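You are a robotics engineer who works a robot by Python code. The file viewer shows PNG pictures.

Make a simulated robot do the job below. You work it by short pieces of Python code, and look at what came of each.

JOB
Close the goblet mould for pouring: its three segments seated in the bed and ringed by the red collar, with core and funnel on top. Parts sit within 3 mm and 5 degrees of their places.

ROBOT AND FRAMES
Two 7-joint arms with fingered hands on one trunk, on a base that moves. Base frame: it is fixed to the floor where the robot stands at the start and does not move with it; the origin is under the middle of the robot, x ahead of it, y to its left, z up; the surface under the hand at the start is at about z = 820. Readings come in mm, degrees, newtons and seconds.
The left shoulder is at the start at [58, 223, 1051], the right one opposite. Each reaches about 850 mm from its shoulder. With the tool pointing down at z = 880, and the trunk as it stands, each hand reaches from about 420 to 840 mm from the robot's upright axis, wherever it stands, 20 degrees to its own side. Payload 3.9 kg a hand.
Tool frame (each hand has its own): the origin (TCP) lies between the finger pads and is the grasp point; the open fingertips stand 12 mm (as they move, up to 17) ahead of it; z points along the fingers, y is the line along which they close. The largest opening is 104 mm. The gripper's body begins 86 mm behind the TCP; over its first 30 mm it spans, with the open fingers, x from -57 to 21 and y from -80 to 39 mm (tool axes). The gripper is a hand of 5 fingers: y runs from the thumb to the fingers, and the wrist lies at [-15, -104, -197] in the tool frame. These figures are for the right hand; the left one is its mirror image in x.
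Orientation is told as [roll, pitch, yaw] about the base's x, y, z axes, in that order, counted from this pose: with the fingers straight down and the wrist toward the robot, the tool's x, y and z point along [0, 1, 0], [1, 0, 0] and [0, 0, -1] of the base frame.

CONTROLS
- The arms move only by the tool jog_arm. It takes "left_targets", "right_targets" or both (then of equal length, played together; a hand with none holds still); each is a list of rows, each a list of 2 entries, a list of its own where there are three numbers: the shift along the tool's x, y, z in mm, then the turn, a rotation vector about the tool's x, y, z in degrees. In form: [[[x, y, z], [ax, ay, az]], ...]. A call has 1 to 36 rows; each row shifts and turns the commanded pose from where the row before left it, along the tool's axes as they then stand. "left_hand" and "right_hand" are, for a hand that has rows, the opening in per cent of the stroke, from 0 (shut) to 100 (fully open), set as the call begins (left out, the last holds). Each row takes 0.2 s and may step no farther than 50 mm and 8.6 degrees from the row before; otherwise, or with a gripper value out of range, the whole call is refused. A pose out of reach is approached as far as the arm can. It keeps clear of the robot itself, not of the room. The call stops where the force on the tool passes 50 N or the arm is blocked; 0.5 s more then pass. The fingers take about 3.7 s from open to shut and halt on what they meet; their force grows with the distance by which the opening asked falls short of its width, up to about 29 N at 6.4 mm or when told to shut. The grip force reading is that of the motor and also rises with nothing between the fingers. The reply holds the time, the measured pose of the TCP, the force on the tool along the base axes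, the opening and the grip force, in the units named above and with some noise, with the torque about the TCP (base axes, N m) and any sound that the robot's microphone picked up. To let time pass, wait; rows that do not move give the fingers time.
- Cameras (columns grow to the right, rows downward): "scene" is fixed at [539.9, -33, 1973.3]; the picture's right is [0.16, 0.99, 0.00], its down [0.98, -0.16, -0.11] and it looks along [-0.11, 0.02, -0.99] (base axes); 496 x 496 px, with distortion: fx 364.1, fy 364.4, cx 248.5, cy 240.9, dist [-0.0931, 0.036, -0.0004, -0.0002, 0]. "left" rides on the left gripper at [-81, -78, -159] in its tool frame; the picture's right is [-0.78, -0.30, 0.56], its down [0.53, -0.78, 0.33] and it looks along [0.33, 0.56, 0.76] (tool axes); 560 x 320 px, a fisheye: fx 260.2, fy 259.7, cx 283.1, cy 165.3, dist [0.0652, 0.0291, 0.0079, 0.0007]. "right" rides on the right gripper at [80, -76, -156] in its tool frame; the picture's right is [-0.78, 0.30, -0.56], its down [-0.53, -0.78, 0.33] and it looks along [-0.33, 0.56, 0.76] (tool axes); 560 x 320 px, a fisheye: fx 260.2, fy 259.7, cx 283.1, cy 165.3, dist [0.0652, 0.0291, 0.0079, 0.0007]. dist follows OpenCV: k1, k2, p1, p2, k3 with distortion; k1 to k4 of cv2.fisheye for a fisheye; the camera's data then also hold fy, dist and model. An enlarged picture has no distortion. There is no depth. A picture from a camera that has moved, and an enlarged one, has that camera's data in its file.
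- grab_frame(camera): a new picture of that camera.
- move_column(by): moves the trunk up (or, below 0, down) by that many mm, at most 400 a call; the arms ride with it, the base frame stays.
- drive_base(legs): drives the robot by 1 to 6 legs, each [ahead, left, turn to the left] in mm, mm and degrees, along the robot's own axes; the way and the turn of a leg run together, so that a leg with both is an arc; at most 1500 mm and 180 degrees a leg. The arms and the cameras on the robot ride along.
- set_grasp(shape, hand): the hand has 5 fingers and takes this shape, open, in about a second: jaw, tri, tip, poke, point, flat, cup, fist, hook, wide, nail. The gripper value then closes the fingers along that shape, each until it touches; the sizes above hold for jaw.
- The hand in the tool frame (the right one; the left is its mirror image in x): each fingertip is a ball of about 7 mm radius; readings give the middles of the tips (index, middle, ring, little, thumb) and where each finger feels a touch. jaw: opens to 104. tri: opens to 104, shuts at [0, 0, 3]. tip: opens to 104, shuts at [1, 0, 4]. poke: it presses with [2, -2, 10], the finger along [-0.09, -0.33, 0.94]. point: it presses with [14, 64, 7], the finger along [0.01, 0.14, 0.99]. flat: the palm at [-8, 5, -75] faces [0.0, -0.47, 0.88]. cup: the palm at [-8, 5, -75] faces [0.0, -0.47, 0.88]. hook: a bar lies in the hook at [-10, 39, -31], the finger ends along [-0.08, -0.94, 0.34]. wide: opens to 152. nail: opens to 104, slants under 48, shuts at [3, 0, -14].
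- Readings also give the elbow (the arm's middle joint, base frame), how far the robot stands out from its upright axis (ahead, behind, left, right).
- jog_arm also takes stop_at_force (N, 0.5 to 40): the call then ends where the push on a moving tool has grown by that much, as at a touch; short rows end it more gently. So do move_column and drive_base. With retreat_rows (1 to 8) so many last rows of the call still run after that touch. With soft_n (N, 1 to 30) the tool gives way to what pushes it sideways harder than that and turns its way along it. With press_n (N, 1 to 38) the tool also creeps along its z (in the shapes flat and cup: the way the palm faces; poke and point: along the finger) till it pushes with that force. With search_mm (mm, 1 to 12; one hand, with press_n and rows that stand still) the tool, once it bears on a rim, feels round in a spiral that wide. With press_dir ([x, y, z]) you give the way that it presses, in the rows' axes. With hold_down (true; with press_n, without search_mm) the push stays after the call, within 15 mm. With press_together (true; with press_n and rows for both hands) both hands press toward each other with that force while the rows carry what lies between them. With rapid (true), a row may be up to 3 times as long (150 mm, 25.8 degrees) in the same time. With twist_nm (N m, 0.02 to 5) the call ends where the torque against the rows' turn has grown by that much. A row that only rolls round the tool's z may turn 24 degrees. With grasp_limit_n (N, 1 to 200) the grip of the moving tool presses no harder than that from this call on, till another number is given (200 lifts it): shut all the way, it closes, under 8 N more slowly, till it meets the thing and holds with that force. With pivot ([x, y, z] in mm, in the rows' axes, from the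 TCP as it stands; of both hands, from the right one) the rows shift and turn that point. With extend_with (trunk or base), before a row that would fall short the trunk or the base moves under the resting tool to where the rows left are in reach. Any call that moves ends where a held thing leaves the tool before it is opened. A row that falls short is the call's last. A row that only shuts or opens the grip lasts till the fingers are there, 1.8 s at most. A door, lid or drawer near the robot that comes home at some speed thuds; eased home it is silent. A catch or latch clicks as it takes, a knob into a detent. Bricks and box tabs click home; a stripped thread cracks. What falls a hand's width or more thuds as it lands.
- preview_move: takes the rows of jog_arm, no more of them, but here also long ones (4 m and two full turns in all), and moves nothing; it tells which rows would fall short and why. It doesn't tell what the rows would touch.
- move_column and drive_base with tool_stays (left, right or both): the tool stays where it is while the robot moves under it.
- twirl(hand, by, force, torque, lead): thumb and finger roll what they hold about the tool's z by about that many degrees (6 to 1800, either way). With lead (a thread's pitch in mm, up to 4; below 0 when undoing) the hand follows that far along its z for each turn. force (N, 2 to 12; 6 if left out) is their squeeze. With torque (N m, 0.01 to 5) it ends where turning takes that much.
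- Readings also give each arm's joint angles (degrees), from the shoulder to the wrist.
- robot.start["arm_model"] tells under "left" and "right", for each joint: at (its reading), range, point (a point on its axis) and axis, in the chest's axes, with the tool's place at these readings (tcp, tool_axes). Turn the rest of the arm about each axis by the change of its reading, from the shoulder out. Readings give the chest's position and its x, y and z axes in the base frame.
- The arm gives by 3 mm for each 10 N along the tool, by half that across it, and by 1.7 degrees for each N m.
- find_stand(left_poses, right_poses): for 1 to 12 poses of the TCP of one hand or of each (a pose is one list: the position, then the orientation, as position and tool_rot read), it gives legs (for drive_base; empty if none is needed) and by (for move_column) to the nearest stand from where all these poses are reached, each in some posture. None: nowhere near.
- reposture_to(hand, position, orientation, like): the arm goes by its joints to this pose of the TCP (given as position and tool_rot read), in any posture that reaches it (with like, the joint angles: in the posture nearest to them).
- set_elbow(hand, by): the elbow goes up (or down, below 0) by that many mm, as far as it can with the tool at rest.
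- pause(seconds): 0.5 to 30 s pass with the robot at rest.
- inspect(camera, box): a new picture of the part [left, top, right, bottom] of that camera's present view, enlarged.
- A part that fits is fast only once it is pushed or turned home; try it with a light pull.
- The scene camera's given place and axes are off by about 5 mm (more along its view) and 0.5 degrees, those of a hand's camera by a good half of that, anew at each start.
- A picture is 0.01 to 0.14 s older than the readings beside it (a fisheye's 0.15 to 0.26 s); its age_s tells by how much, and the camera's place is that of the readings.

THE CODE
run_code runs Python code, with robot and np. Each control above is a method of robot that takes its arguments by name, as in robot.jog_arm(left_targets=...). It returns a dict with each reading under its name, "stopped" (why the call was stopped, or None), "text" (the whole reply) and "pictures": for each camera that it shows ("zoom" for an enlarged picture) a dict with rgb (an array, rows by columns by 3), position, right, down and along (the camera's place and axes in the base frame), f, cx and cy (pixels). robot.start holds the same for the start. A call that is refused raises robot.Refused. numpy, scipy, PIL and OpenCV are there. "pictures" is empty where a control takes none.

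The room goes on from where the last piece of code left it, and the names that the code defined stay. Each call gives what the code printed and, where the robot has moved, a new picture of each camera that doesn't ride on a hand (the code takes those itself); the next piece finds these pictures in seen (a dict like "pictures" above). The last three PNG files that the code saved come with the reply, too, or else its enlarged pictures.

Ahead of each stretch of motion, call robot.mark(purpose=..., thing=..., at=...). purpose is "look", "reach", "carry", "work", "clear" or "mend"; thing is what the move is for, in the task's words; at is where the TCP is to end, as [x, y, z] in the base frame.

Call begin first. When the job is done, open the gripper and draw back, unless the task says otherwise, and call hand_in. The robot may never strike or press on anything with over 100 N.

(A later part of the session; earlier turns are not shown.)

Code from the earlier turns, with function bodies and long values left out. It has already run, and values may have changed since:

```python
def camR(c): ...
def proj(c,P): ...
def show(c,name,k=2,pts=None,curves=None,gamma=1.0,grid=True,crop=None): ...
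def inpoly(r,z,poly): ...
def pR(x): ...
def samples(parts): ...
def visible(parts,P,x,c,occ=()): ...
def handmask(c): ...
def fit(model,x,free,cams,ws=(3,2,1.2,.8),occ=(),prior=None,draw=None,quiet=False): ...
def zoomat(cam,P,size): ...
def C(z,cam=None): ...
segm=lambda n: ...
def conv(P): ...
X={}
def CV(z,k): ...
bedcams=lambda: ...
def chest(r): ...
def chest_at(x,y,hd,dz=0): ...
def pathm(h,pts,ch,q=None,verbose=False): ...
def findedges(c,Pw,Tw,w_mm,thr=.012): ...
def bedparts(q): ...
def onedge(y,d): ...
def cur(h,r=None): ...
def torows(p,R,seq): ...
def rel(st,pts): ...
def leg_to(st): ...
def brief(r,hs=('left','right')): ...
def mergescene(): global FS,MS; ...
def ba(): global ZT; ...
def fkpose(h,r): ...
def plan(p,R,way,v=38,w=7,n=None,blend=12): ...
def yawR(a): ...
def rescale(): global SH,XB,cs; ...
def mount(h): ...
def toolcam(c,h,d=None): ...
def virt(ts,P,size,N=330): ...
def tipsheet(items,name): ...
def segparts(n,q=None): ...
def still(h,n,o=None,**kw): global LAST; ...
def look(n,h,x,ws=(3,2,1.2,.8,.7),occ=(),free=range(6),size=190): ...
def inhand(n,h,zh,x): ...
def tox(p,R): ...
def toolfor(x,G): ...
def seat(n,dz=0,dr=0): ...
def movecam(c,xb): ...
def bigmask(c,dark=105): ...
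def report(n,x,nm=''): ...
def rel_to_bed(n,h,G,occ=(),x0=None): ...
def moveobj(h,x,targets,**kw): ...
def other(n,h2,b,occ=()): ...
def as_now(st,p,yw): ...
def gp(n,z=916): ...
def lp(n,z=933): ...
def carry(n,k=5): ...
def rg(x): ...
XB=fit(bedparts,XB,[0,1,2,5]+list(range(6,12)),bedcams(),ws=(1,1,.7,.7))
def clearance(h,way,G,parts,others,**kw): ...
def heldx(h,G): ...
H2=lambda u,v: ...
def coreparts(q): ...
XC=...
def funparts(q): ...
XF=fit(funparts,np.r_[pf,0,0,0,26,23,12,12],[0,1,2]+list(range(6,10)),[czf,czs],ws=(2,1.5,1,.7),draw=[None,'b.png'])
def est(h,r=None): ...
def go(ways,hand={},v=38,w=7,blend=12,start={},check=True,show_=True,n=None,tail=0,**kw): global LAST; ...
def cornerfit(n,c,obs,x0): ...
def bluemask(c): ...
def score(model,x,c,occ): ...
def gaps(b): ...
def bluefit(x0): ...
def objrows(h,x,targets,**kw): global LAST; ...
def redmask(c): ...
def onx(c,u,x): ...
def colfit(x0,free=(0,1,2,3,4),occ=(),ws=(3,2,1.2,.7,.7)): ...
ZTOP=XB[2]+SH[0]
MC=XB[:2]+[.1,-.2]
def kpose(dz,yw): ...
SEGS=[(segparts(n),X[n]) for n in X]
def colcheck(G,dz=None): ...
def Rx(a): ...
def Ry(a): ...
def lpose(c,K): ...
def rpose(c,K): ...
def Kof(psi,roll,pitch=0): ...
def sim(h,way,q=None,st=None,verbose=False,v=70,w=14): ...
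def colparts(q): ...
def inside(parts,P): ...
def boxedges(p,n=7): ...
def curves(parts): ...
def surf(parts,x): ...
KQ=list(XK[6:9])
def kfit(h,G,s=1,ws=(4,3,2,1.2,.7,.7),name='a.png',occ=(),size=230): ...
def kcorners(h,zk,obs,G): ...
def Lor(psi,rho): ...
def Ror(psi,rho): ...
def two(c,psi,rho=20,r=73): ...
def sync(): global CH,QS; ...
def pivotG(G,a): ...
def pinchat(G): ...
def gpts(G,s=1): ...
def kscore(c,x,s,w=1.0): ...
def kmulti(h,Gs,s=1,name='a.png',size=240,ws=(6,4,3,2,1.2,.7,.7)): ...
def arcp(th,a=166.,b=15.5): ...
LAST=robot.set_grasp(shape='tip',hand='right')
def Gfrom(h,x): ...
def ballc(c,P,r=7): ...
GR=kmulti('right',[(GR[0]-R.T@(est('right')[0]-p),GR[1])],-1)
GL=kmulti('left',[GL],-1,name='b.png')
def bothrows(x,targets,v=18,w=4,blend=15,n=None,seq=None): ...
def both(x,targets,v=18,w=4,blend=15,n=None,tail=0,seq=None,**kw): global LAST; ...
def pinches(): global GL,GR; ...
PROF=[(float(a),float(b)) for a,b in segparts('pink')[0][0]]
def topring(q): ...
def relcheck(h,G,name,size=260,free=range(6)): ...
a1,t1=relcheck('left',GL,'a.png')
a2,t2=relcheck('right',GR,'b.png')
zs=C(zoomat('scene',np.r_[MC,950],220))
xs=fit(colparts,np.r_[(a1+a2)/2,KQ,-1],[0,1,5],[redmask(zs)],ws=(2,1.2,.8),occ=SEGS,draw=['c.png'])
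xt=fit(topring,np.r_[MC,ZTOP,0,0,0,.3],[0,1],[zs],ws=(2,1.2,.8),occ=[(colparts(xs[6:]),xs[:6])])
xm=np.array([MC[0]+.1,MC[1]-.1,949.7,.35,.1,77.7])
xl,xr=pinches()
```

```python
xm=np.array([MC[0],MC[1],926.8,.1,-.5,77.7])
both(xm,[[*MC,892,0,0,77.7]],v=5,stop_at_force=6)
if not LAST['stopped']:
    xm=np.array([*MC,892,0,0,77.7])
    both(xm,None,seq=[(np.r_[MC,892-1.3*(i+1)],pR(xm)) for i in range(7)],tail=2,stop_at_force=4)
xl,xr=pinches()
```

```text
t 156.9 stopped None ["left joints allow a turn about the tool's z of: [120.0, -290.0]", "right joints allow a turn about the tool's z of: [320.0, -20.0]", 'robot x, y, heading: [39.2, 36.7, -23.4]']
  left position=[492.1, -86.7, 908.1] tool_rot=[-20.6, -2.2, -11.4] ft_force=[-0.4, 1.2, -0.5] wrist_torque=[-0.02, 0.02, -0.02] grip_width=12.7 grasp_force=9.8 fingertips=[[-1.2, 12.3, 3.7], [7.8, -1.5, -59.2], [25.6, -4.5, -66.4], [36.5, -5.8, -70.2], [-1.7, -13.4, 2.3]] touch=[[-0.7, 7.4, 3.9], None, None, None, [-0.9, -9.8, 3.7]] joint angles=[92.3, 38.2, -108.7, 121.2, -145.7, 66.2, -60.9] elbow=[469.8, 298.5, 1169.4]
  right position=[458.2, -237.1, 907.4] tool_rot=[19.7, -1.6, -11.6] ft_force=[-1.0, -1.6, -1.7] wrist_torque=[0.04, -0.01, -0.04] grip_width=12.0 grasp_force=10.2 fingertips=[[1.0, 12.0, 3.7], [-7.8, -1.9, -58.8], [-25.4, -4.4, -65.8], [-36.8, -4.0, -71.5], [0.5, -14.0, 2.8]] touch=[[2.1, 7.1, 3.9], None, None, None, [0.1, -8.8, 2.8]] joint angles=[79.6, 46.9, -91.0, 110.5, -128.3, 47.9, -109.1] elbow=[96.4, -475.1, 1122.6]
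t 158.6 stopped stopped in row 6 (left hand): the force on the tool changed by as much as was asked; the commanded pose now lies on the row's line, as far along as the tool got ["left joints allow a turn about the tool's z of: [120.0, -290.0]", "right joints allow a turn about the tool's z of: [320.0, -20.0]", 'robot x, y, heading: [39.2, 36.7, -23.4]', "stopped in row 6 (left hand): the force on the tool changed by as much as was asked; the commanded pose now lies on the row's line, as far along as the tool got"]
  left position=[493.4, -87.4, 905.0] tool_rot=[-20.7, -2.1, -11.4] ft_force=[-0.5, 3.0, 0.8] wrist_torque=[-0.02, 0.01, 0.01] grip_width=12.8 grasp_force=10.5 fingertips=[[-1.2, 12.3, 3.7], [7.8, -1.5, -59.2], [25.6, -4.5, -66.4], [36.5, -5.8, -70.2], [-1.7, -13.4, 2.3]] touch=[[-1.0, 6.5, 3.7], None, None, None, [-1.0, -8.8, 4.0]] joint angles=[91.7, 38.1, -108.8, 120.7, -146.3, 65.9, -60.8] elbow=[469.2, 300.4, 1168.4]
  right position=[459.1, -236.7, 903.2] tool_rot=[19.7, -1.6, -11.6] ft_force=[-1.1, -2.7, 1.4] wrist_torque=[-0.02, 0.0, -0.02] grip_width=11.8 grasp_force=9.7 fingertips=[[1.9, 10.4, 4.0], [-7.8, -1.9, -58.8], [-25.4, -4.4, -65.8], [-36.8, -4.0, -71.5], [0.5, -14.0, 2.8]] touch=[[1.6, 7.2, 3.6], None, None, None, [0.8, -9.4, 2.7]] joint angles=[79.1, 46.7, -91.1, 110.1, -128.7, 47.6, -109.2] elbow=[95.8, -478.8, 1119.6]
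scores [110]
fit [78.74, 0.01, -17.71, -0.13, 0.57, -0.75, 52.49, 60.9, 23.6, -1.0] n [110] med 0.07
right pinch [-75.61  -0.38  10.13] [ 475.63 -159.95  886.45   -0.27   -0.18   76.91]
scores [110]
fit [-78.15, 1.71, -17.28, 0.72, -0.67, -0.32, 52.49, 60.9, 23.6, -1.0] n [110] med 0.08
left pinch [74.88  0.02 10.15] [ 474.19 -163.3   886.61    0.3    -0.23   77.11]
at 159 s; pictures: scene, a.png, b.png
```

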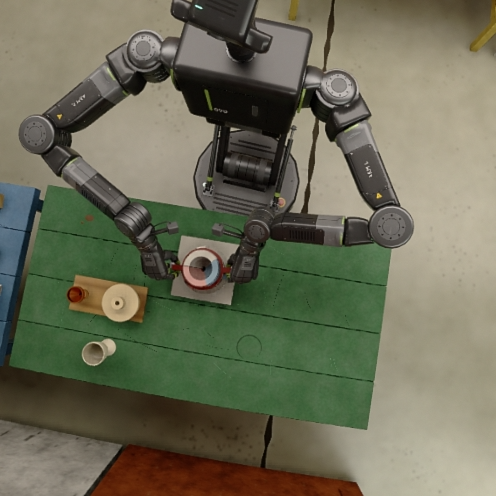

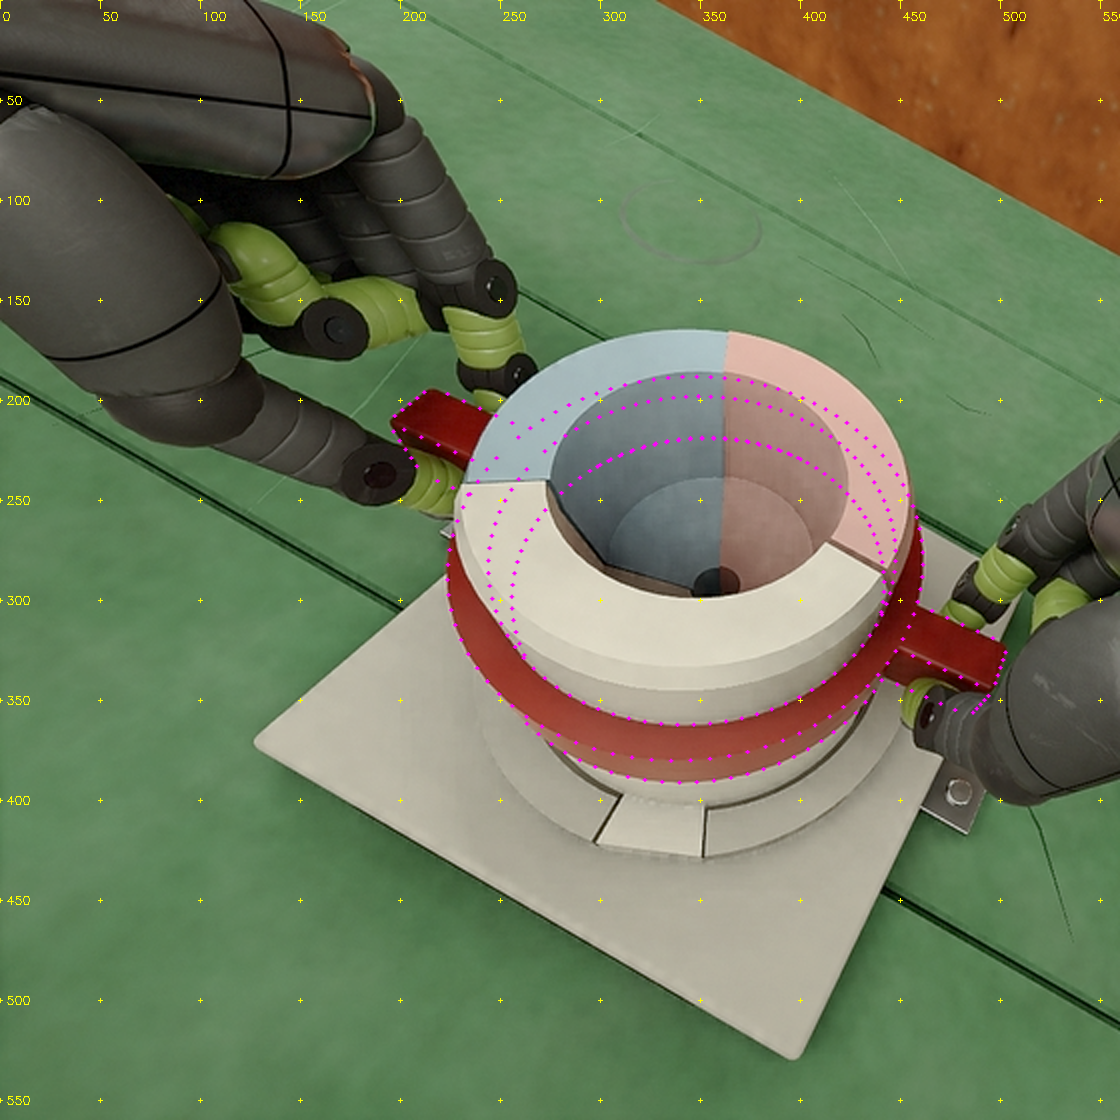

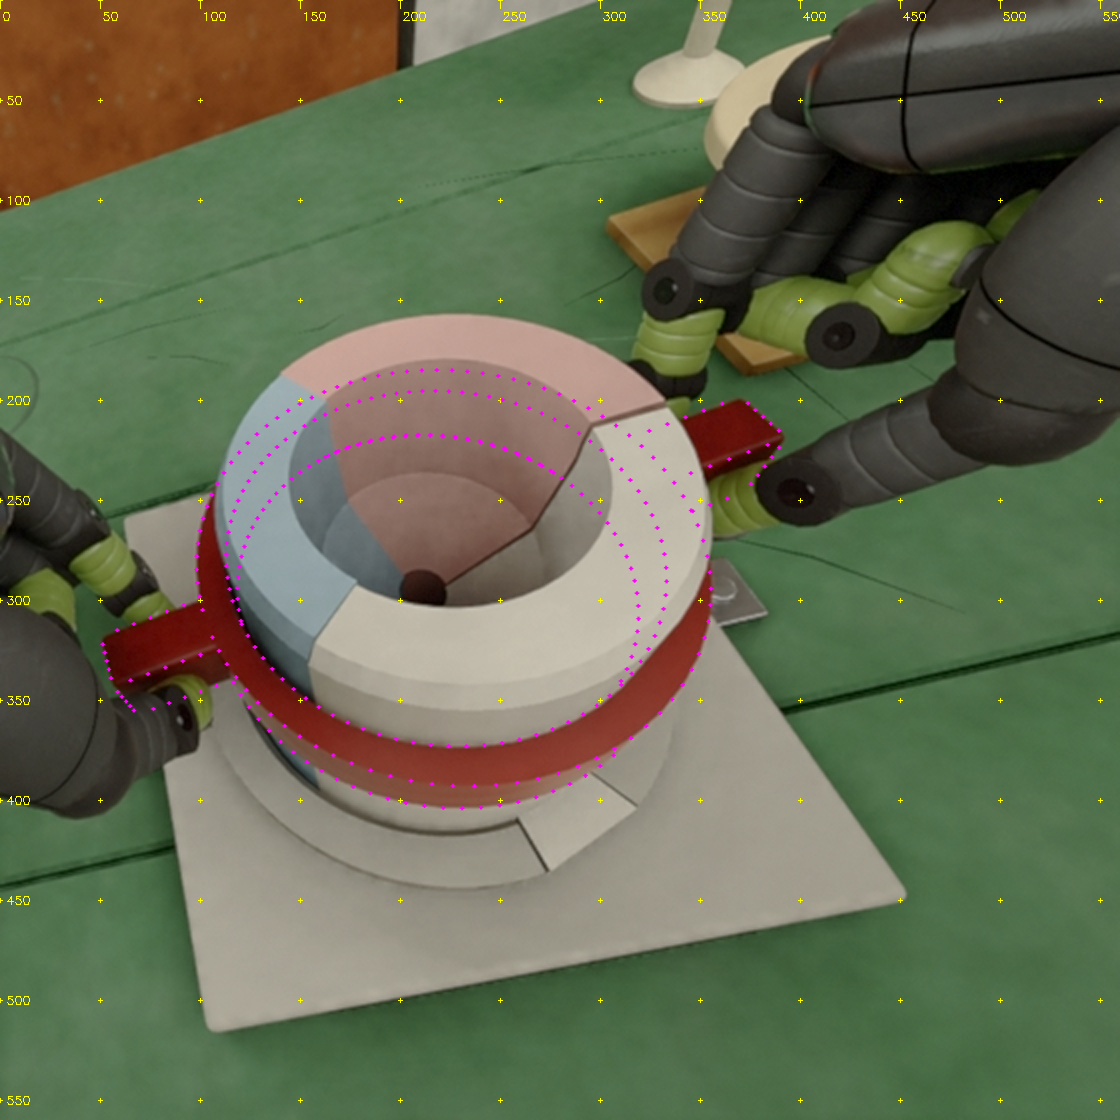

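```python
XKM=np.array([*MC,887.0,0,0,77.0])
l=robot.grab_frame(camera='left')['pictures']['left'];tl=toolcam(l,'left')
for pos,psi,rho in [((500,50,915),-11,20),((480,50,915),-35,20),((470,60,920),-45,20),((470,60,920),-35,30)]:
    R=Lor(psi,rho);p=np.array(pos,float)
    print(pos,psi,rho,proj(tl,(np.array([[*MC,942],[*MC,1000],[*MC,1040]])-p)@R).round(0).tolist(),p+R@tl['position'],sim('left',[(p,R)],q=np.array(LAST['left_joint angles'])))
print(XC,XF)
```

```text
(500, 50, 915) -11 20 [[509.0, 76.0], [540.0, 11.0], [566.0, -51.0]] [ 418.2    40.77 1089.91] (11, array([  66.51,   66.22,  -78.99,  132.57, -141.85,   65.11,  -86.53]))
(480, 50, 915) -35 20 [[405.0, 26.0], [408.0, -32.0], [409.0, -82.0]] [ 401.52   74.84 1089.91] (15, array([  66.53,   70.9 ,  -78.07,  128.51, -122.93,   47.84, -119.88]))
(470, 60, 920) -45 20 [[364.0, 18.0], [360.0, -34.0], [356.0, -77.0]] [ 397.02   98.09 1094.91] (16, array([  79.99,   73.65,  -91.98,  126.77, -109.05,   40.57, -136.87]))
(470, 60, 920) -35 30 [[398.0, 48.0], [409.0, -2.0], [417.0, -43.0]] [ 409.15  110.03 1096.53] (15, array([  66.18,   76.95,  -80.74,  127.39, -111.81,   35.16, -126.24]))
[ 531.87 -423.49  906.93    0.      0.      0.     17.79   24.91   55.67    9.24    6.93    5.84] [ 486.54 -555.17  886.99    0.      0.      0.     25.92   22.85   12.07   11.83]
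at 159 s; pictures: none, as the robot has not moved
```

```python
sync()
for pos,psi,rho in [((490,40,990),-25,25),((480,40,990),-30,30),((480,50,980),-30,40),((470,50,985),-35,35),((490,60,970),-25,45)]:
    R=Lor(psi,rho);p=np.array(pos,float)
    print(pos,psi,rho,proj(tl,(np.array([[*MC,850],[*MC,942],[*MC,1000],[*MC,1040]])-p)@R).round(0).tolist(),p+R@tl['position'],sim('left',[(p,R)]))
```

```text
(490, 40, 990) -25 25 [[409.0, 157.0], [425.0, 113.0], [439.0, 74.0], [450.0, 39.0]] [ 414.88   64.74 1166.39] (13, array([  77.95,   71.83,  -77.38,  131.36, -117.21,   54.55, -107.21]))
(480, 40, 990) -30 30 [[384.0, 156.0], [400.0, 112.0], [412.0, 74.0], [422.0, 41.0]] [ 415.02   84.54 1166.53] (14, array([  73.4 ,   74.62,  -74.36,  130.04, -109.49,   46.89, -116.39]))
(480, 50, 980) -30 40 [[370.0, 164.0], [393.0, 121.0], [411.0, 86.0], [425.0, 56.0]] [ 430.3   121.   1152.79] (15, array([  64.63,   79.52,  -71.82,  127.09,  -99.06,   33.63, -125.9 ]))
(470, 50, 985) -35 35 [[363.0, 148.0], [379.0, 104.0], [391.0, 67.0], [401.0, 36.0]] [ 417.96  112.61 1160.33] (15, array([  70.15,   78.42,  -74.28,  127.98,  -97.01,   39.  , -130.67]))
(490, 60, 970) -25 45 [[380.0, 176.0], [410.0, 135.0], [433.0, 101.0], [451.0, 74.0]] [ 440.61  139.92 1138.94] (15, array([  56.92,   81.99,  -68.73,  126.12, -100.24,   26.25, -123.03]))
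at 159 s; pictures: none, as the robot has not moved
```

```python
robot.mark(purpose='clear',thing='red collar',at=[485,50,975])
Z=[[[0,0,0],[0,0,0]]]
LAST=robot.jog_arm(left_targets=Z*2,right_targets=Z*2,left_hand=32,right_hand=32);brief(LAST)
assert LAST['left_grip_width']>22 and LAST['right_grip_width']>22
pl,Rl=est('left');pr,Rr=est('right');u=np.array([np.cos(np.radians(77)),np.sin(np.radians(77)),0])
go({'left':[(pl+u*30+[0,0,22],Rl),(np.array([485,50,975.]),Lor(-27,38))],'right':[(pr-u*25+[0,0,20],Rr),(np.array([465,-305,958.]),Ror(-18,13))]},v=26,blend=8)
robot.mark(purpose='reach',thing='core',at=[532,-423.5,899])
LAST=robot.set_grasp(shape='tri',hand='right')
go({'right':[(np.array([525,-412,955.]),yawR(-35)),(np.array([532.5,-424,935.]),yawR(-35))]},hand={'right':58},v=26,tail=3)
zc=zoomat('right',XC[:3]-[0,0,20],170);xc=fit(coreparts,XC,[0,1,2],[C(zc)],ws=(4,3,2,1.2,.7),draw=['a.png'])
GC=Gfrom('right',xc);print(GC)
zs=C(zoomat('scene',np.r_[MC,930],220));xs=fit(colparts,np.r_[XKM,KQ,-1],[0,1,5],[redmask(zs)],ws=(2,1.2,.8),occ=SEGS,draw=['c.png'])
zl=C(zoomat('left',np.r_[MC,900],230));xk=fit(colparts,np.r_[XKM,KQ,-1],range(6),[redmask(zl)],ws=(4,3,2,1.2,.8),occ=SEGS,draw=['b.png'])
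```

```text
t 160.5 stopped None ["left joints allow a turn about the tool's z of: [120.0, -290.0]", "right joints allow a turn about the tool's z of: [320.0, -20.0]", 'robot x, y, heading: [39.2, 36.7, -23.4]']
  left position=[493.7, -87.9, 904.8] tool_rot=[-20.5, -2.2, -11.3] ft_force=[0.1, 0.0, -0.2] mean force=[-0.17, 0.72, 0.3] wrist_torque=[-0.02, 0.0, 0.0] grip_width=34.4 grasp_force=0.1 fingertips=[[0.4, 24.1, 4.4], [9.4, -4.6, -46.5], [25.3, -7.1, -55.6], [36.9, -7.7, -62.5], [-0.4, -24.9, 3.4]] joint angles=[91.6, 38.0, -108.8, 120.7, -146.3, 66.0, -60.7] elbow=[464.8, 297.2, 1167.6]
  right position=[459.3, -236.3, 902.8] tool_rot=[19.7, -1.6, -11.6] ft_force=[1.5, -0.2, 1.1] mean force=[-0.2, -0.45, 0.39] wrist_torque=[0.0, 0.02, 0.0] grip_width=31.6 grasp_force=0.1 fingertips=[[-0.4, 23.1, 3.5], [-8.9, -3.8, -46.6], [-24.9, -6.7, -55.8], [-37.6, -8.5, -62.6], [-0.7, -24.8, 3.0]] joint angles=[79.1, 46.7, -91.1, 110.2, -128.9, 47.6, -109.1] elbow=[95.8, -478.8, 1119.6]
t 163.2 stopped None ["left joints allow a turn about the tool's z of: [10.0, -330.0]", "right joints allow a turn about the tool's z of: [330.0, -30.0]", 'robot x, y, heading: [39.2, 36.7, -23.4]']
  left position=[483.7, 49.5, 974.2] tool_rot=[-38.1, 0.3, -27.0] ft_force=[0.2, -0.2, -0.4] wrist_torque=[0.02, -0.01, 0.01] grip_width=34.4 grasp_force=0.1 fingertips=[[0.4, 24.1, 4.4], [7.7, -4.0, -47.3], [25.5, -7.1, -54.9], [35.3, -7.7, -62.4], [-0.4, -24.9, 3.4]] joint angles=[103.1, 78.7, -113.8, 128.6, -107.9, 28.4, -113.0] elbow=[345.0, 493.0, 1182.7]
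  right position=[465.2, -305.1, 958.3] tool_rot=[12.8, -0.3, -18.1] ft_force=[0.5, -1.0, -0.1] wrist_torque=[-0.01, -0.02, -0.01] grip_width=31.7 grasp_force=0.1 fingertips=[[-0.4, 23.1, 3.5], [-8.9, -3.8, -46.6], [-25.5, -7.7, -55.3], [-37.6, -8.5, -62.6], [-0.7, -24.8, 3.0]] joint angles=[87.9, 49.4, -89.7, 107.3, -119.8, 57.9, -114.7] elbow=[87.4, -484.3, 1159.5]
t 166.6 stopped None ["right joints allow a turn about the tool's z of: [90.0, -30.0]", 'robot x, y, heading: [39.2, 36.7, -23.4]']
  right position=[533.0, -423.8, 934.2] tool_rot=[0.2, 0.0, -34.5] ft_force=[-0.7, -0.5, 0.4] mean force=[-0.1, -0.1, -0.26] wrist_torque=[0.01, -0.04, -0.02] grip_width=60.0 grasp_force=0.1 fingertips=[[9.1, 37.3, 3.9], [-8.7, 38.7, 4.5], [-25.5, -7.7, -55.3], [-36.4, -8.6, -62.1], [0.3, -38.4, 2.9]] joint angles=[88.9, 38.1, -92.7, 79.5, -123.7, 64.2, -118.1] elbow=[145.1, -453.1, 1162.6]
fit [532.79, -424.65, 905.78, 0.0, 0.0, 0.0, 17.79, 24.91, 55.67, 9.24, 6.93, 5.84] n [223] med 0.08
(array([-0.5 ,  0.41, 29.61]), array([[ 0.57,  0.82,  0.  ],
       [ 0.82, -0.57,  0.  ],
       [ 0.  ,  0.  , -1.  ]]))
fit [474.67, -161.08, 887.0, 0.0, 0.0, 76.93, 52.49, 60.9, 23.6, -1.0] n [190] med 0.10
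fit [474.24, -164.34, 888.97, 0.07, 0.02, 77.13, 52.49, 60.9, 23.6, -1.0] n [112] med 0.06
at 167 s; pictures: scene, a.png, c.png, b.png
```

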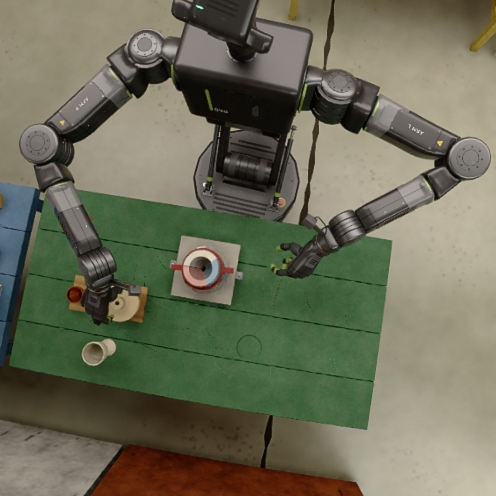

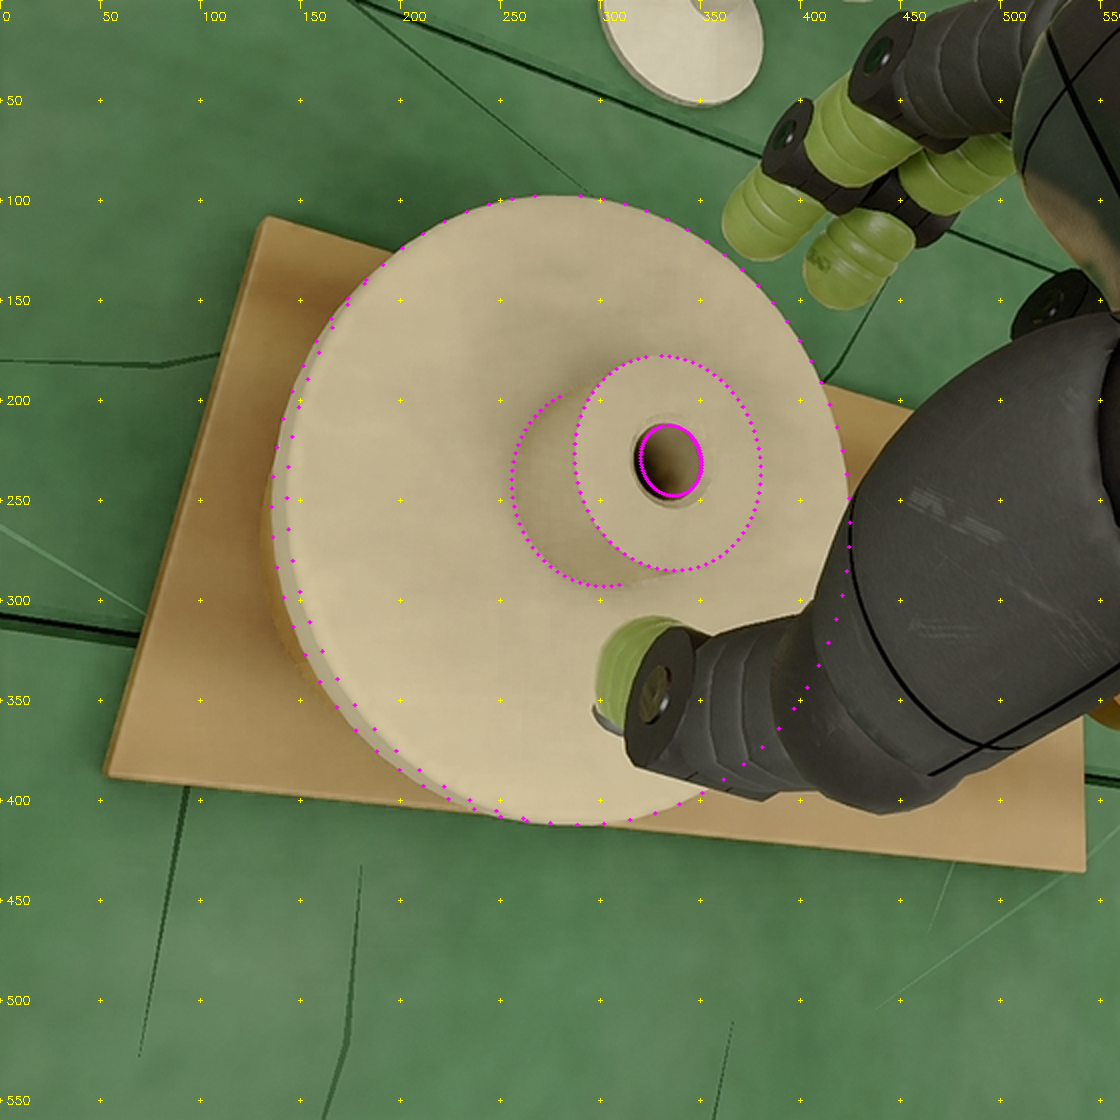

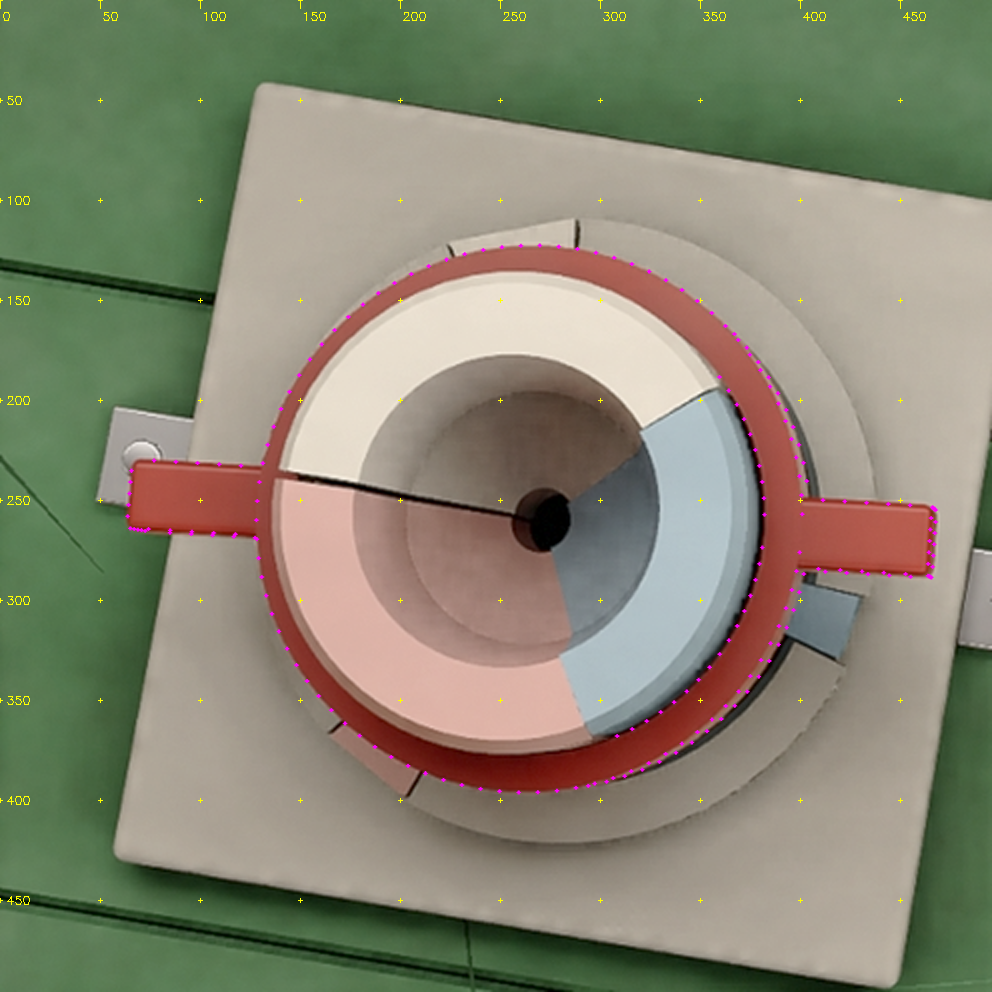

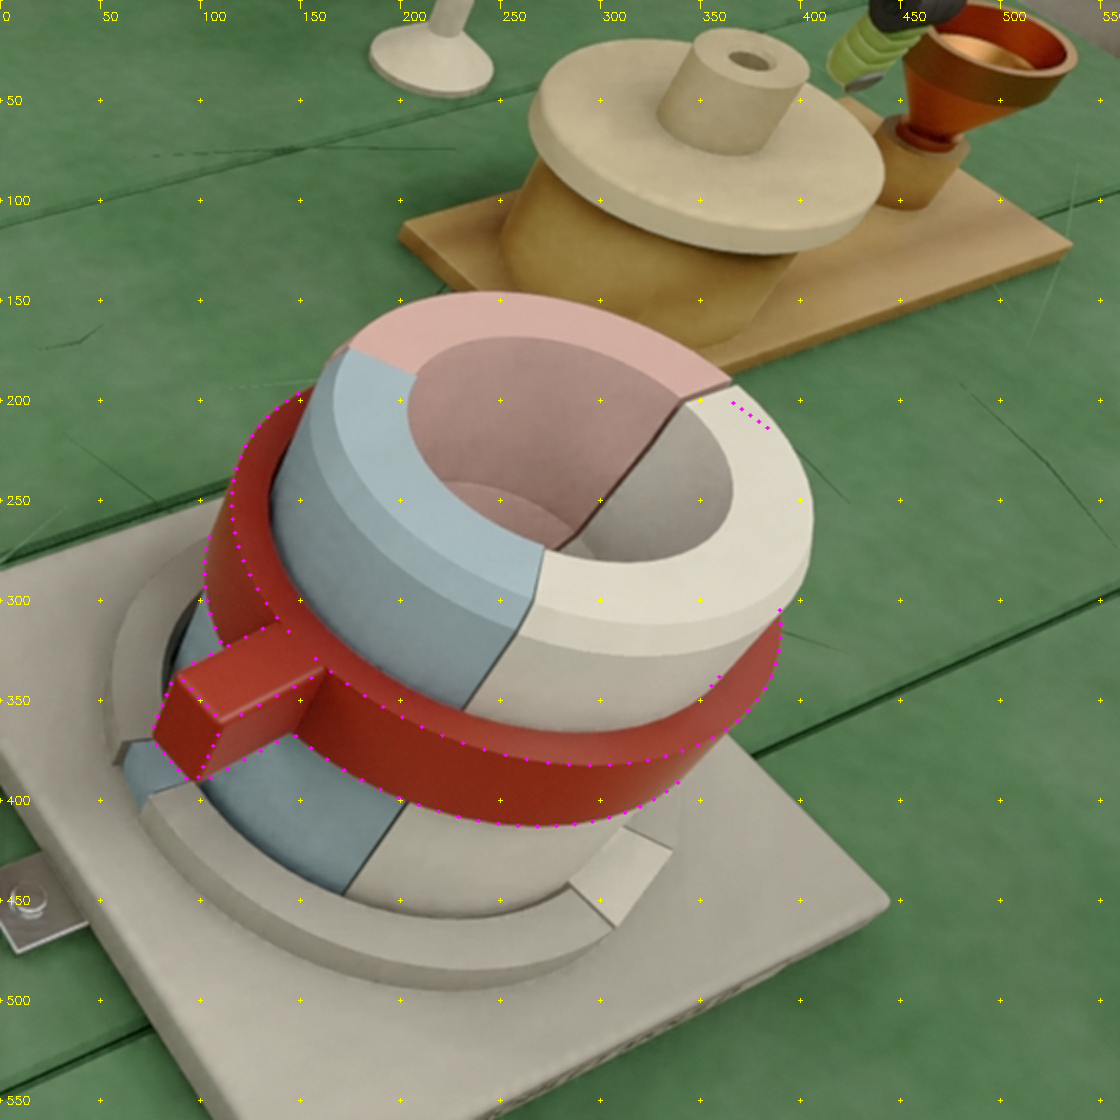

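```python
p,R=est('right');tg=p+R@(GC[0]-[0,.2,-6.5])
go({'right':[(tg,R)]},v=14,stop_at_force=5)
if not LAST['stopped']:
    still('right',4,0,grasp_limit_n=18)
XC[10:12]=[6.6,7.8]
def corefit(x0,name='a.png',occ=(),ws=(4,3,2,1.2,.7,.7)):
    zc=zoomat('right',x0[:3]-[0,0,20],160);xc=fit(coreparts,np.r_[x0[:6],XC[6:]],[0,1,2,3,4],[C(zc)],ws=ws,draw=[name],occ=occ,prior=.1)
    c=C(zc);tc=toolcam(zc,'right');Rw=camR(c)@camR(tc).T;G=(Rw.T@(xc[:3]-c['position'])+tc['position'],Rw.T@pR(xc));print('in hand',G[0],G[1][:,2]*57.3);return xc,G
xc,GC=corefit(xc)
zl=C(zoomat('left',xc[:3]-[0,0,20],200));show(zl,'b.png')
```

```text
t 168.6 stopped None ["right joints allow a turn about the tool's z of: [80.0, -30.0]", 'robot x, y, heading: [39.2, 36.7, -23.4]']
  right position=[532.9, -424.4, 898.3] tool_rot=[0.2, 0.0, -34.5] ft_force=[0.2, -0.6, 1.0] wrist_torque=[-0.02, -0.04, 0.03] grip_width=60.0 grasp_force=0.1 fingertips=[[9.1, 37.3, 3.9], [-8.7, 38.7, 4.5], [-25.5, -7.7, -55.3], [-36.4, -8.6, -62.1], [0.3, -38.4, 2.9]] joint angles=[85.6, 37.3, -93.8, 78.0, -126.4, 60.8, -116.4] elbow=[146.9, -449.1, 1144.1]
t 171.6 stopped None ["right joints allow a turn about the tool's z of: [80.0, -30.0]", 'robot x, y, heading: [39.2, 36.7, -23.4]']
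  right position=[532.5, -424.2, 898.3] tool_rot=[0.3, 0.0, -34.5] ft_force=[-0.1, 0.8, -0.3] mean force=[0.09, -0.15, 0.17] wrist_torque=[0.0, -0.01, -0.02] grip_width=27.0 grasp_force=17.8 fingertips=[[9.1, 19.3, 4.3], [-9.2, 19.7, 3.6], [-25.1, -5.7, -65.3], [-37.2, -6.0, -71.7], [0.1, -23.2, 2.9]] touch=[[7.0, 15.9, 3.7], [-7.0, 15.5, 4.4], None, None, [-0.3, -17.5, 3.1]] joint angles=[85.6, 37.4, -93.8, 78.2, -126.5, 60.9, -116.2] elbow=[146.9, -449.1, 1144.1]
fit [533.14, -424.53, 907.83, -0.36, 0.06, 0.0, 17.79, 24.91, 55.67, 9.24, 6.6, 7.8] n [199] med 0.09
in hand [-0.04 -0.49 -7.4 ] [  0.56   0.03 -57.3 ]
at 172 s; pictures: scene, a.png, b.png
```

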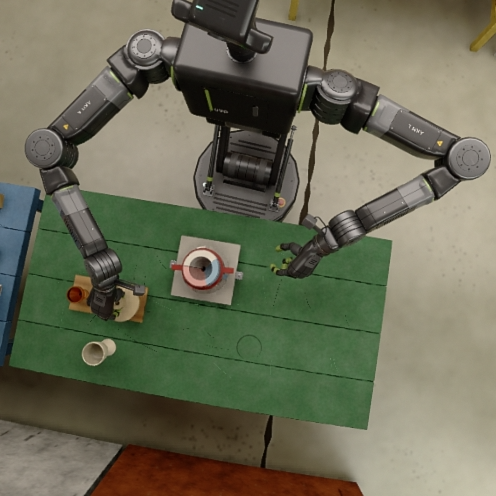

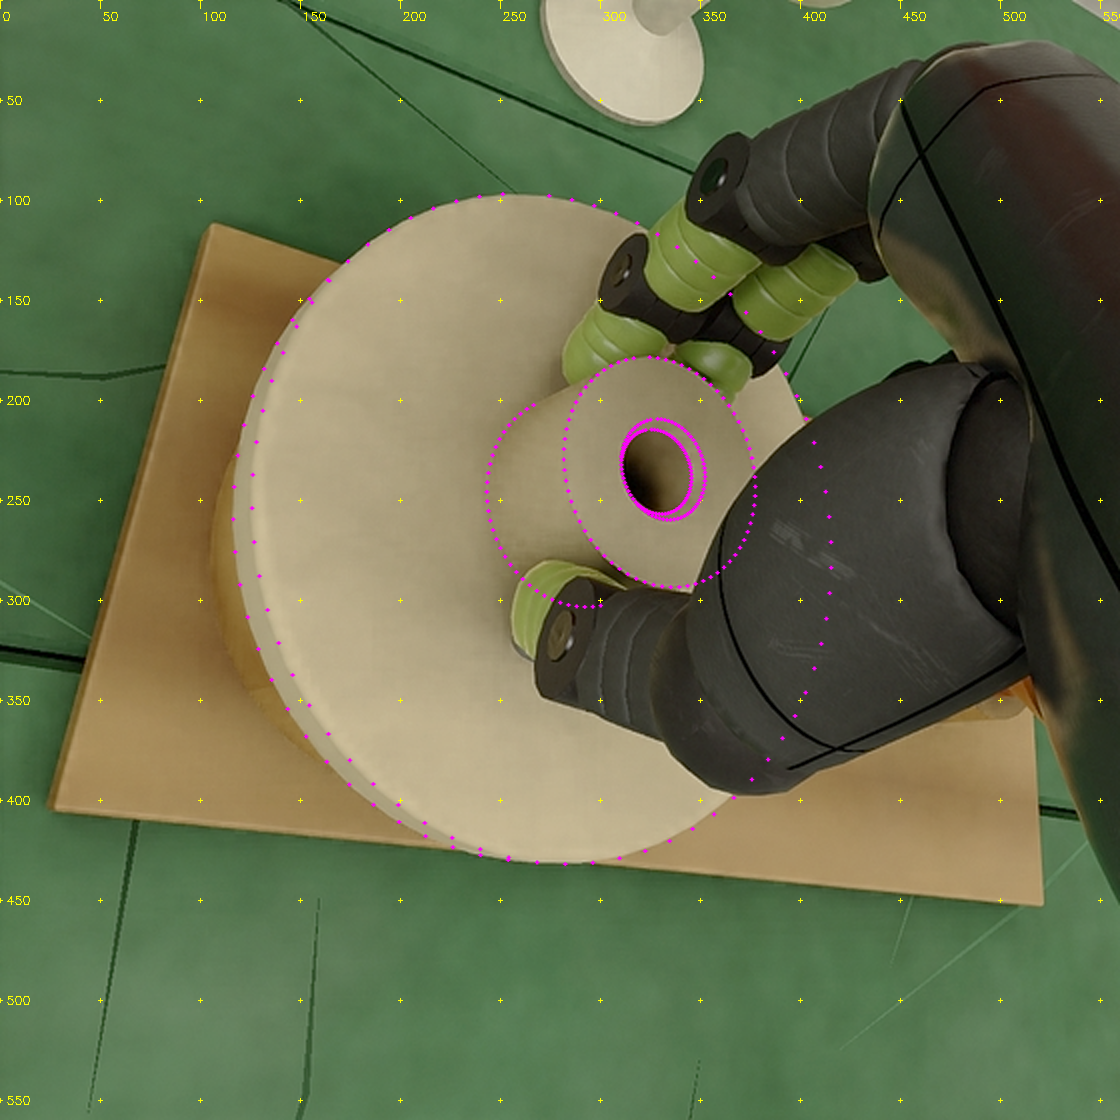

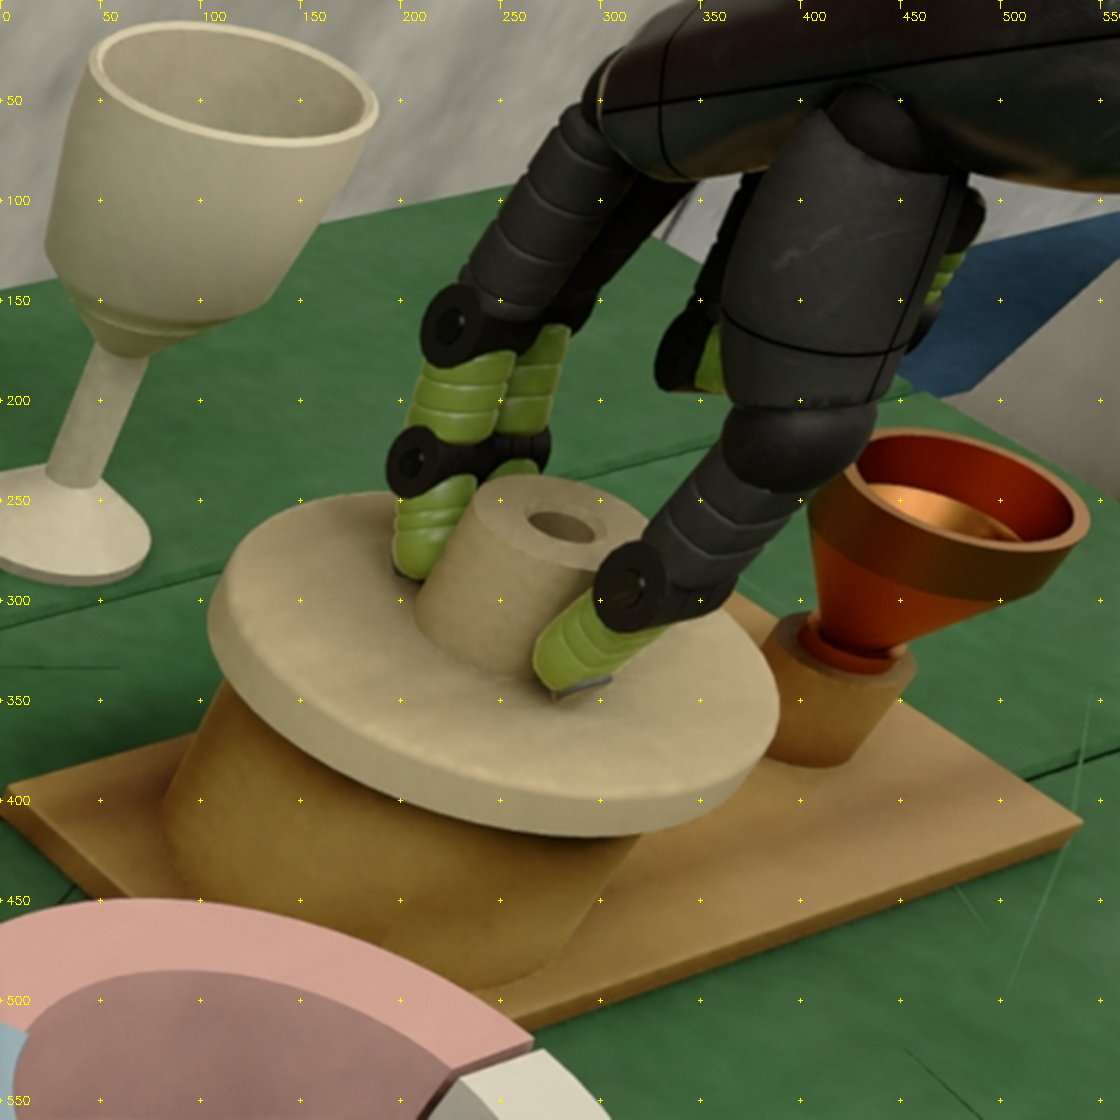

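```python
robot.mark(purpose='carry',thing='core',at=[MC[0],MC[1],968])
p,R=est('right')
go({'right':[(p+[0,0,68],R)]},v=12,tail=3)
x0=heldx('right',GC);xc,GC=corefit(x0)
zl=C(zoomat('left',xc[:3]-[0,0,55],200));show(zl,'b.png',gamma=.8)
```

```text
t 174.0 stopped None ["right joints allow a turn about the tool's z of: [90.0, -30.0]", 'robot x, y, heading: [39.2, 36.7, -23.4]']
  right position=[533.5, -423.6, 967.6] tool_rot=[0.2, 0.0, -34.5] ft_force=[-0.4, -0.1, -2.0] mean force=[-0.15, -0.03, -2.77] wrist_torque=[0.01, -0.02, 0.02] grip_width=26.8 grasp_force=17.6 fingertips=[[9.1, 19.3, 4.3], [-9.2, 19.7, 3.6], [-24.6, -5.1, -65.4], [-37.2, -6.0, -71.7], [0.1, -23.2, 2.9]] touch=[[6.7, 16.0, 5.0], [-5.2, 15.7, 3.8], None, None, [0.7, -18.2, 3.8]] joint angles=[91.8, 38.4, -91.3, 80.2, -121.3, 67.3, -119.9] elbow=[143.4, -456.6, 1174.7]
fit [532.07, -421.86, 974.9, -0.66, 0.58, -0.1, 17.79, 24.91, 55.67, 9.24, 6.6, 7.8] n [234] med 0.10
in hand [ 0.18 -0.47 -7.41] [  1.07   0.16 -57.29]
at 174 s; pictures: scene, a.png, b.png
```

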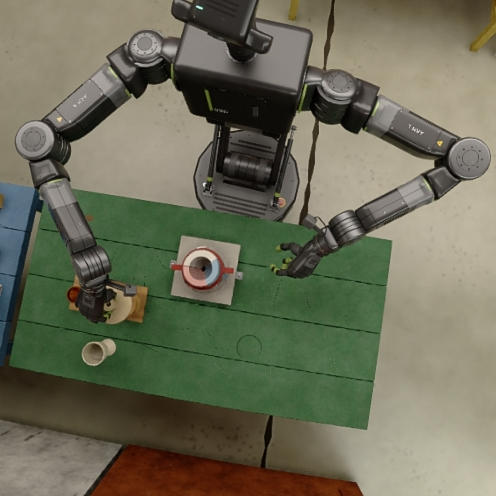

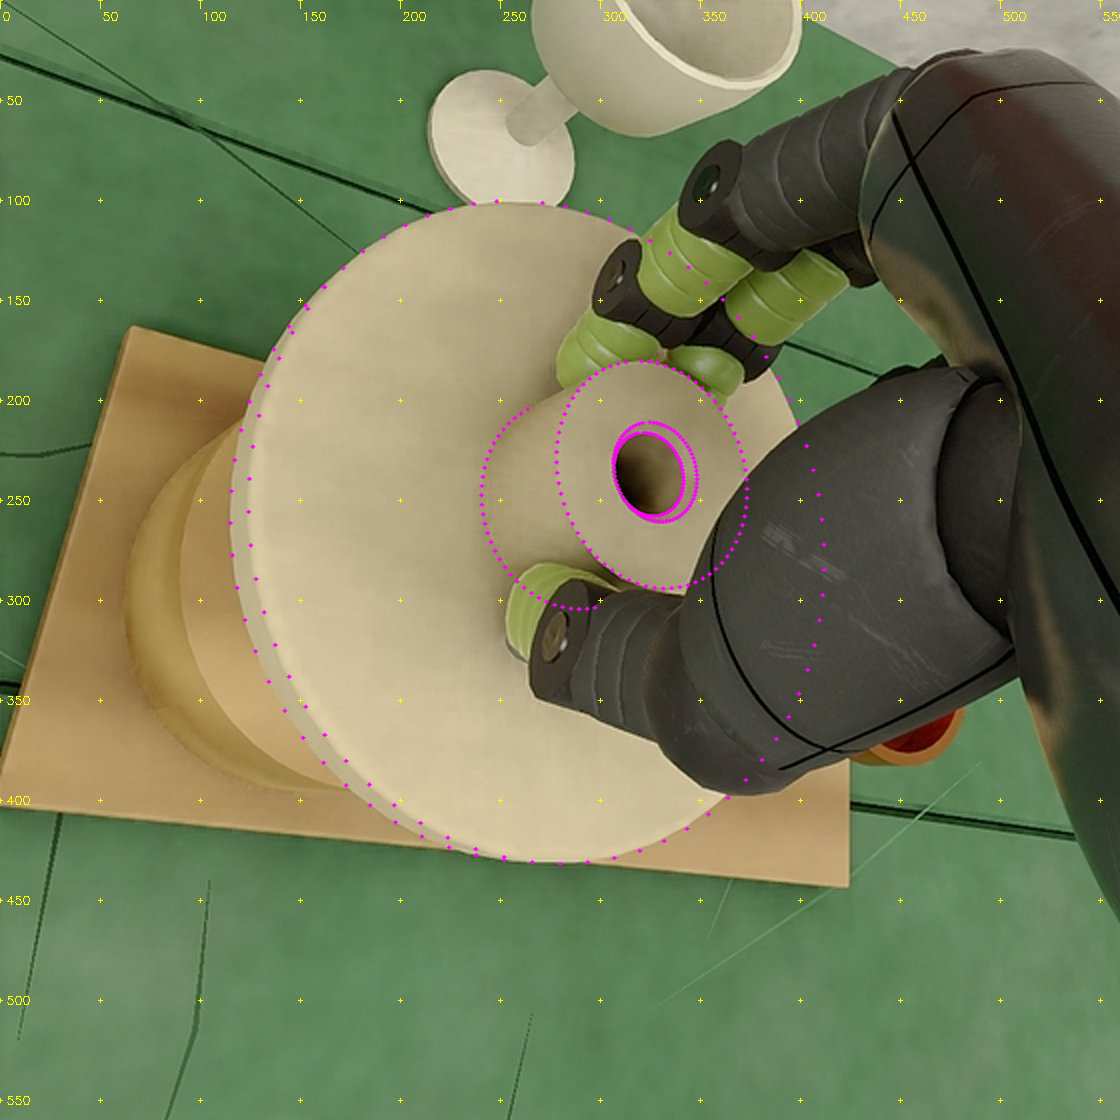

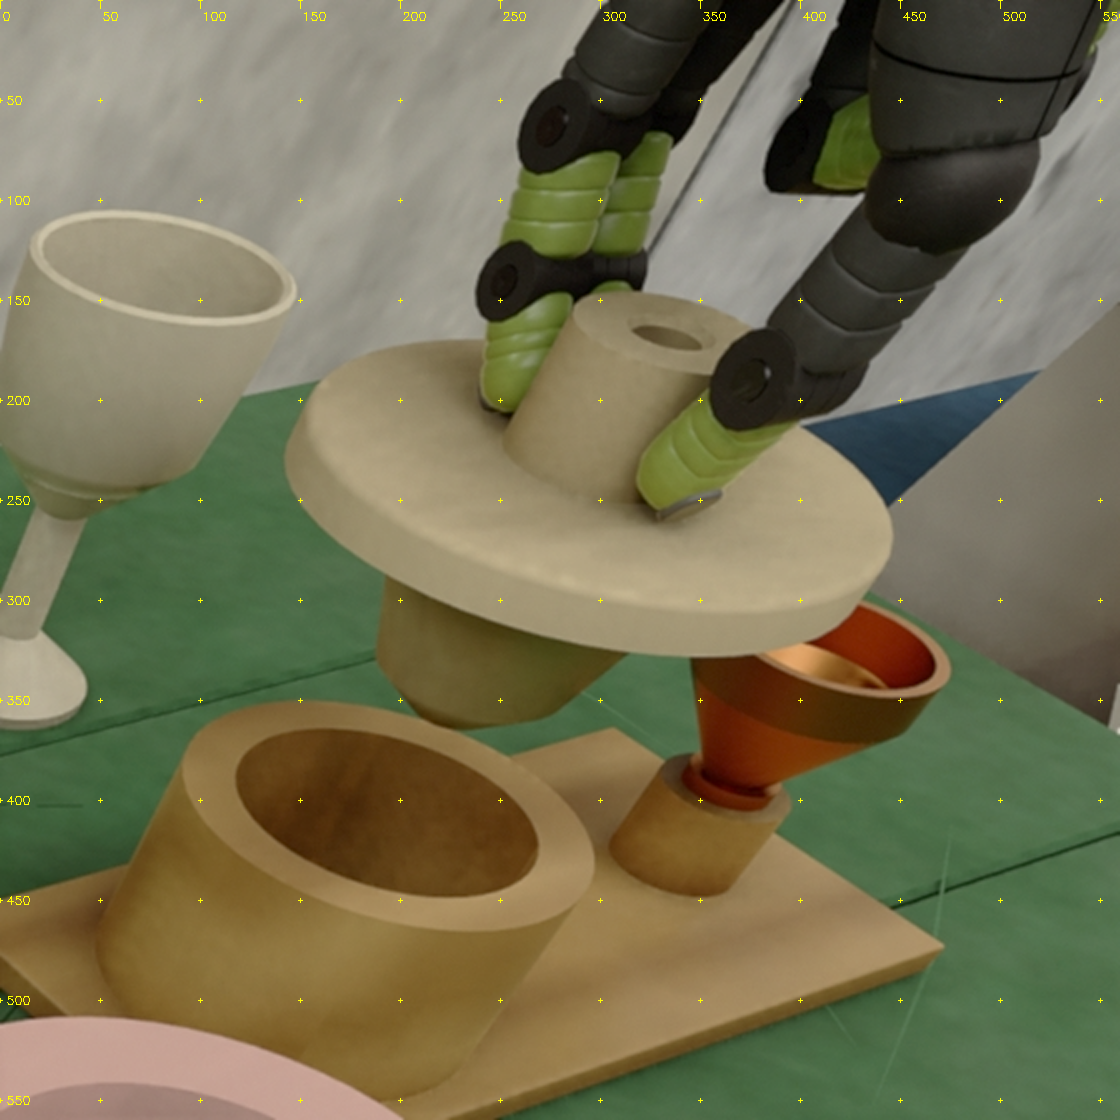

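```python
x=np.r_[532.6,-423.2,975.6,-.6,.5,0]
moveobj('right',x,[np.array([515,-345,1038,0,0,0.]),np.array([*MC,1040,0,0,0.]),np.array([*MC,1004,0,0,0.])],v=28,blend=12,tail=3)
x0=heldx('right',GC);xc,GC=corefit(x0)
def corerel(xc):
    COL=(colparts(list(KQ)+[-1]),XKM)
    zl=C(zoomat('left',np.r_[MC,(xc[2]+880)/2],230));xk=fit(colparts,np.r_[XKM,KQ,-1],range(3),[redmask(zl)],ws=(4,3,2,1.2,.8),occ=SEGS+[(coreparts(XC[6:]),xc[:6])])
    c1=dict(zl);c1['position']=zl['position']+XKM[:3]-xk[:3]
    zs=C(zoomat('scene',np.r_[MC,xc[2]-25],220))
    x1=fit(coreparts,xc,[0,1,2],[c1],ws=(3,2,1.2,.8))
    x2=fit(coreparts,x1,[0,1,2,3,4],[c1,zs],ws=(2,1.2,.8,.7),draw=['b.png','c.png'],prior=.1)
    print('core vs mould',x1[:3]-np.r_[MC,ZTOP+34.15],x2[:3]-np.r_[MC,ZTOP+34.15],x2[3:5]);return x2
XKM[:2]=[474.67,-161.08]
x2=corerel(xc)
```

```text
t 177.9 stopped None ["right joints allow a turn about the tool's z of: [290.0, -70.0]", 'robot x, y, heading: [39.2, 36.7, -23.4]']
  right position=[476.3, -160.6, 995.5] tool_rot=[0.6, 0.1, -34.5] ft_force=[-0.1, 0.0, -2.1] mean force=[-0.04, -0.04, -2.68] wrist_torque=[0.02, 0.0, 0.03] grip_width=25.3 grasp_force=18.5 fingertips=[[9.1, 19.3, 4.3], [-10.1, 19.8, 3.3], [-25.2, -3.2, -65.0], [-37.2, -6.0, -71.7], [0.1, -23.2, 2.9]] touch=[[7.3, 15.6, 4.2], [-6.7, 15.6, 4.0], None, None, [0.1, -18.6, 3.0]] joint angles=[97.2, 18.5, -92.7, 105.4, -122.3, 92.4, -81.7] elbow=[228.7, -381.1, 1205.9]
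fit [475.07, -161.13, 1002.6, 0.28, -0.02, -0.09, 17.79, 24.91, 55.67, 9.24, 6.6, 7.8] n [192] med 0.07
in hand [-0.25 -0.33 -6.89] [  0.42   0.16 -57.3 ]
fit [473.75, -164.52, 889.02, 0.0, 0.0, 77.0, 52.49, 60.9, 23.6, -1.0] n [113] med 0.08
fit [475.55, -159.61, 1003.49, 0.28, -0.02, -0.09, 17.79, 24.91, 55.67, 9.24, 6.6, 7.8] n [205] med 0.15
fit [475.71, -160.63, 1002.91, -0.28, -0.83, -0.09, 17.79, 24.91, 55.67, 9.24, 6.6, 7.8] n [213, 86] med 0.15
core vs mould [ 0.83  1.68 27.02] [ 0.99  0.66 26.44] [-0.28 -0.83]
at 178 s; pictures: scene, a.png, b.png, c.png
```

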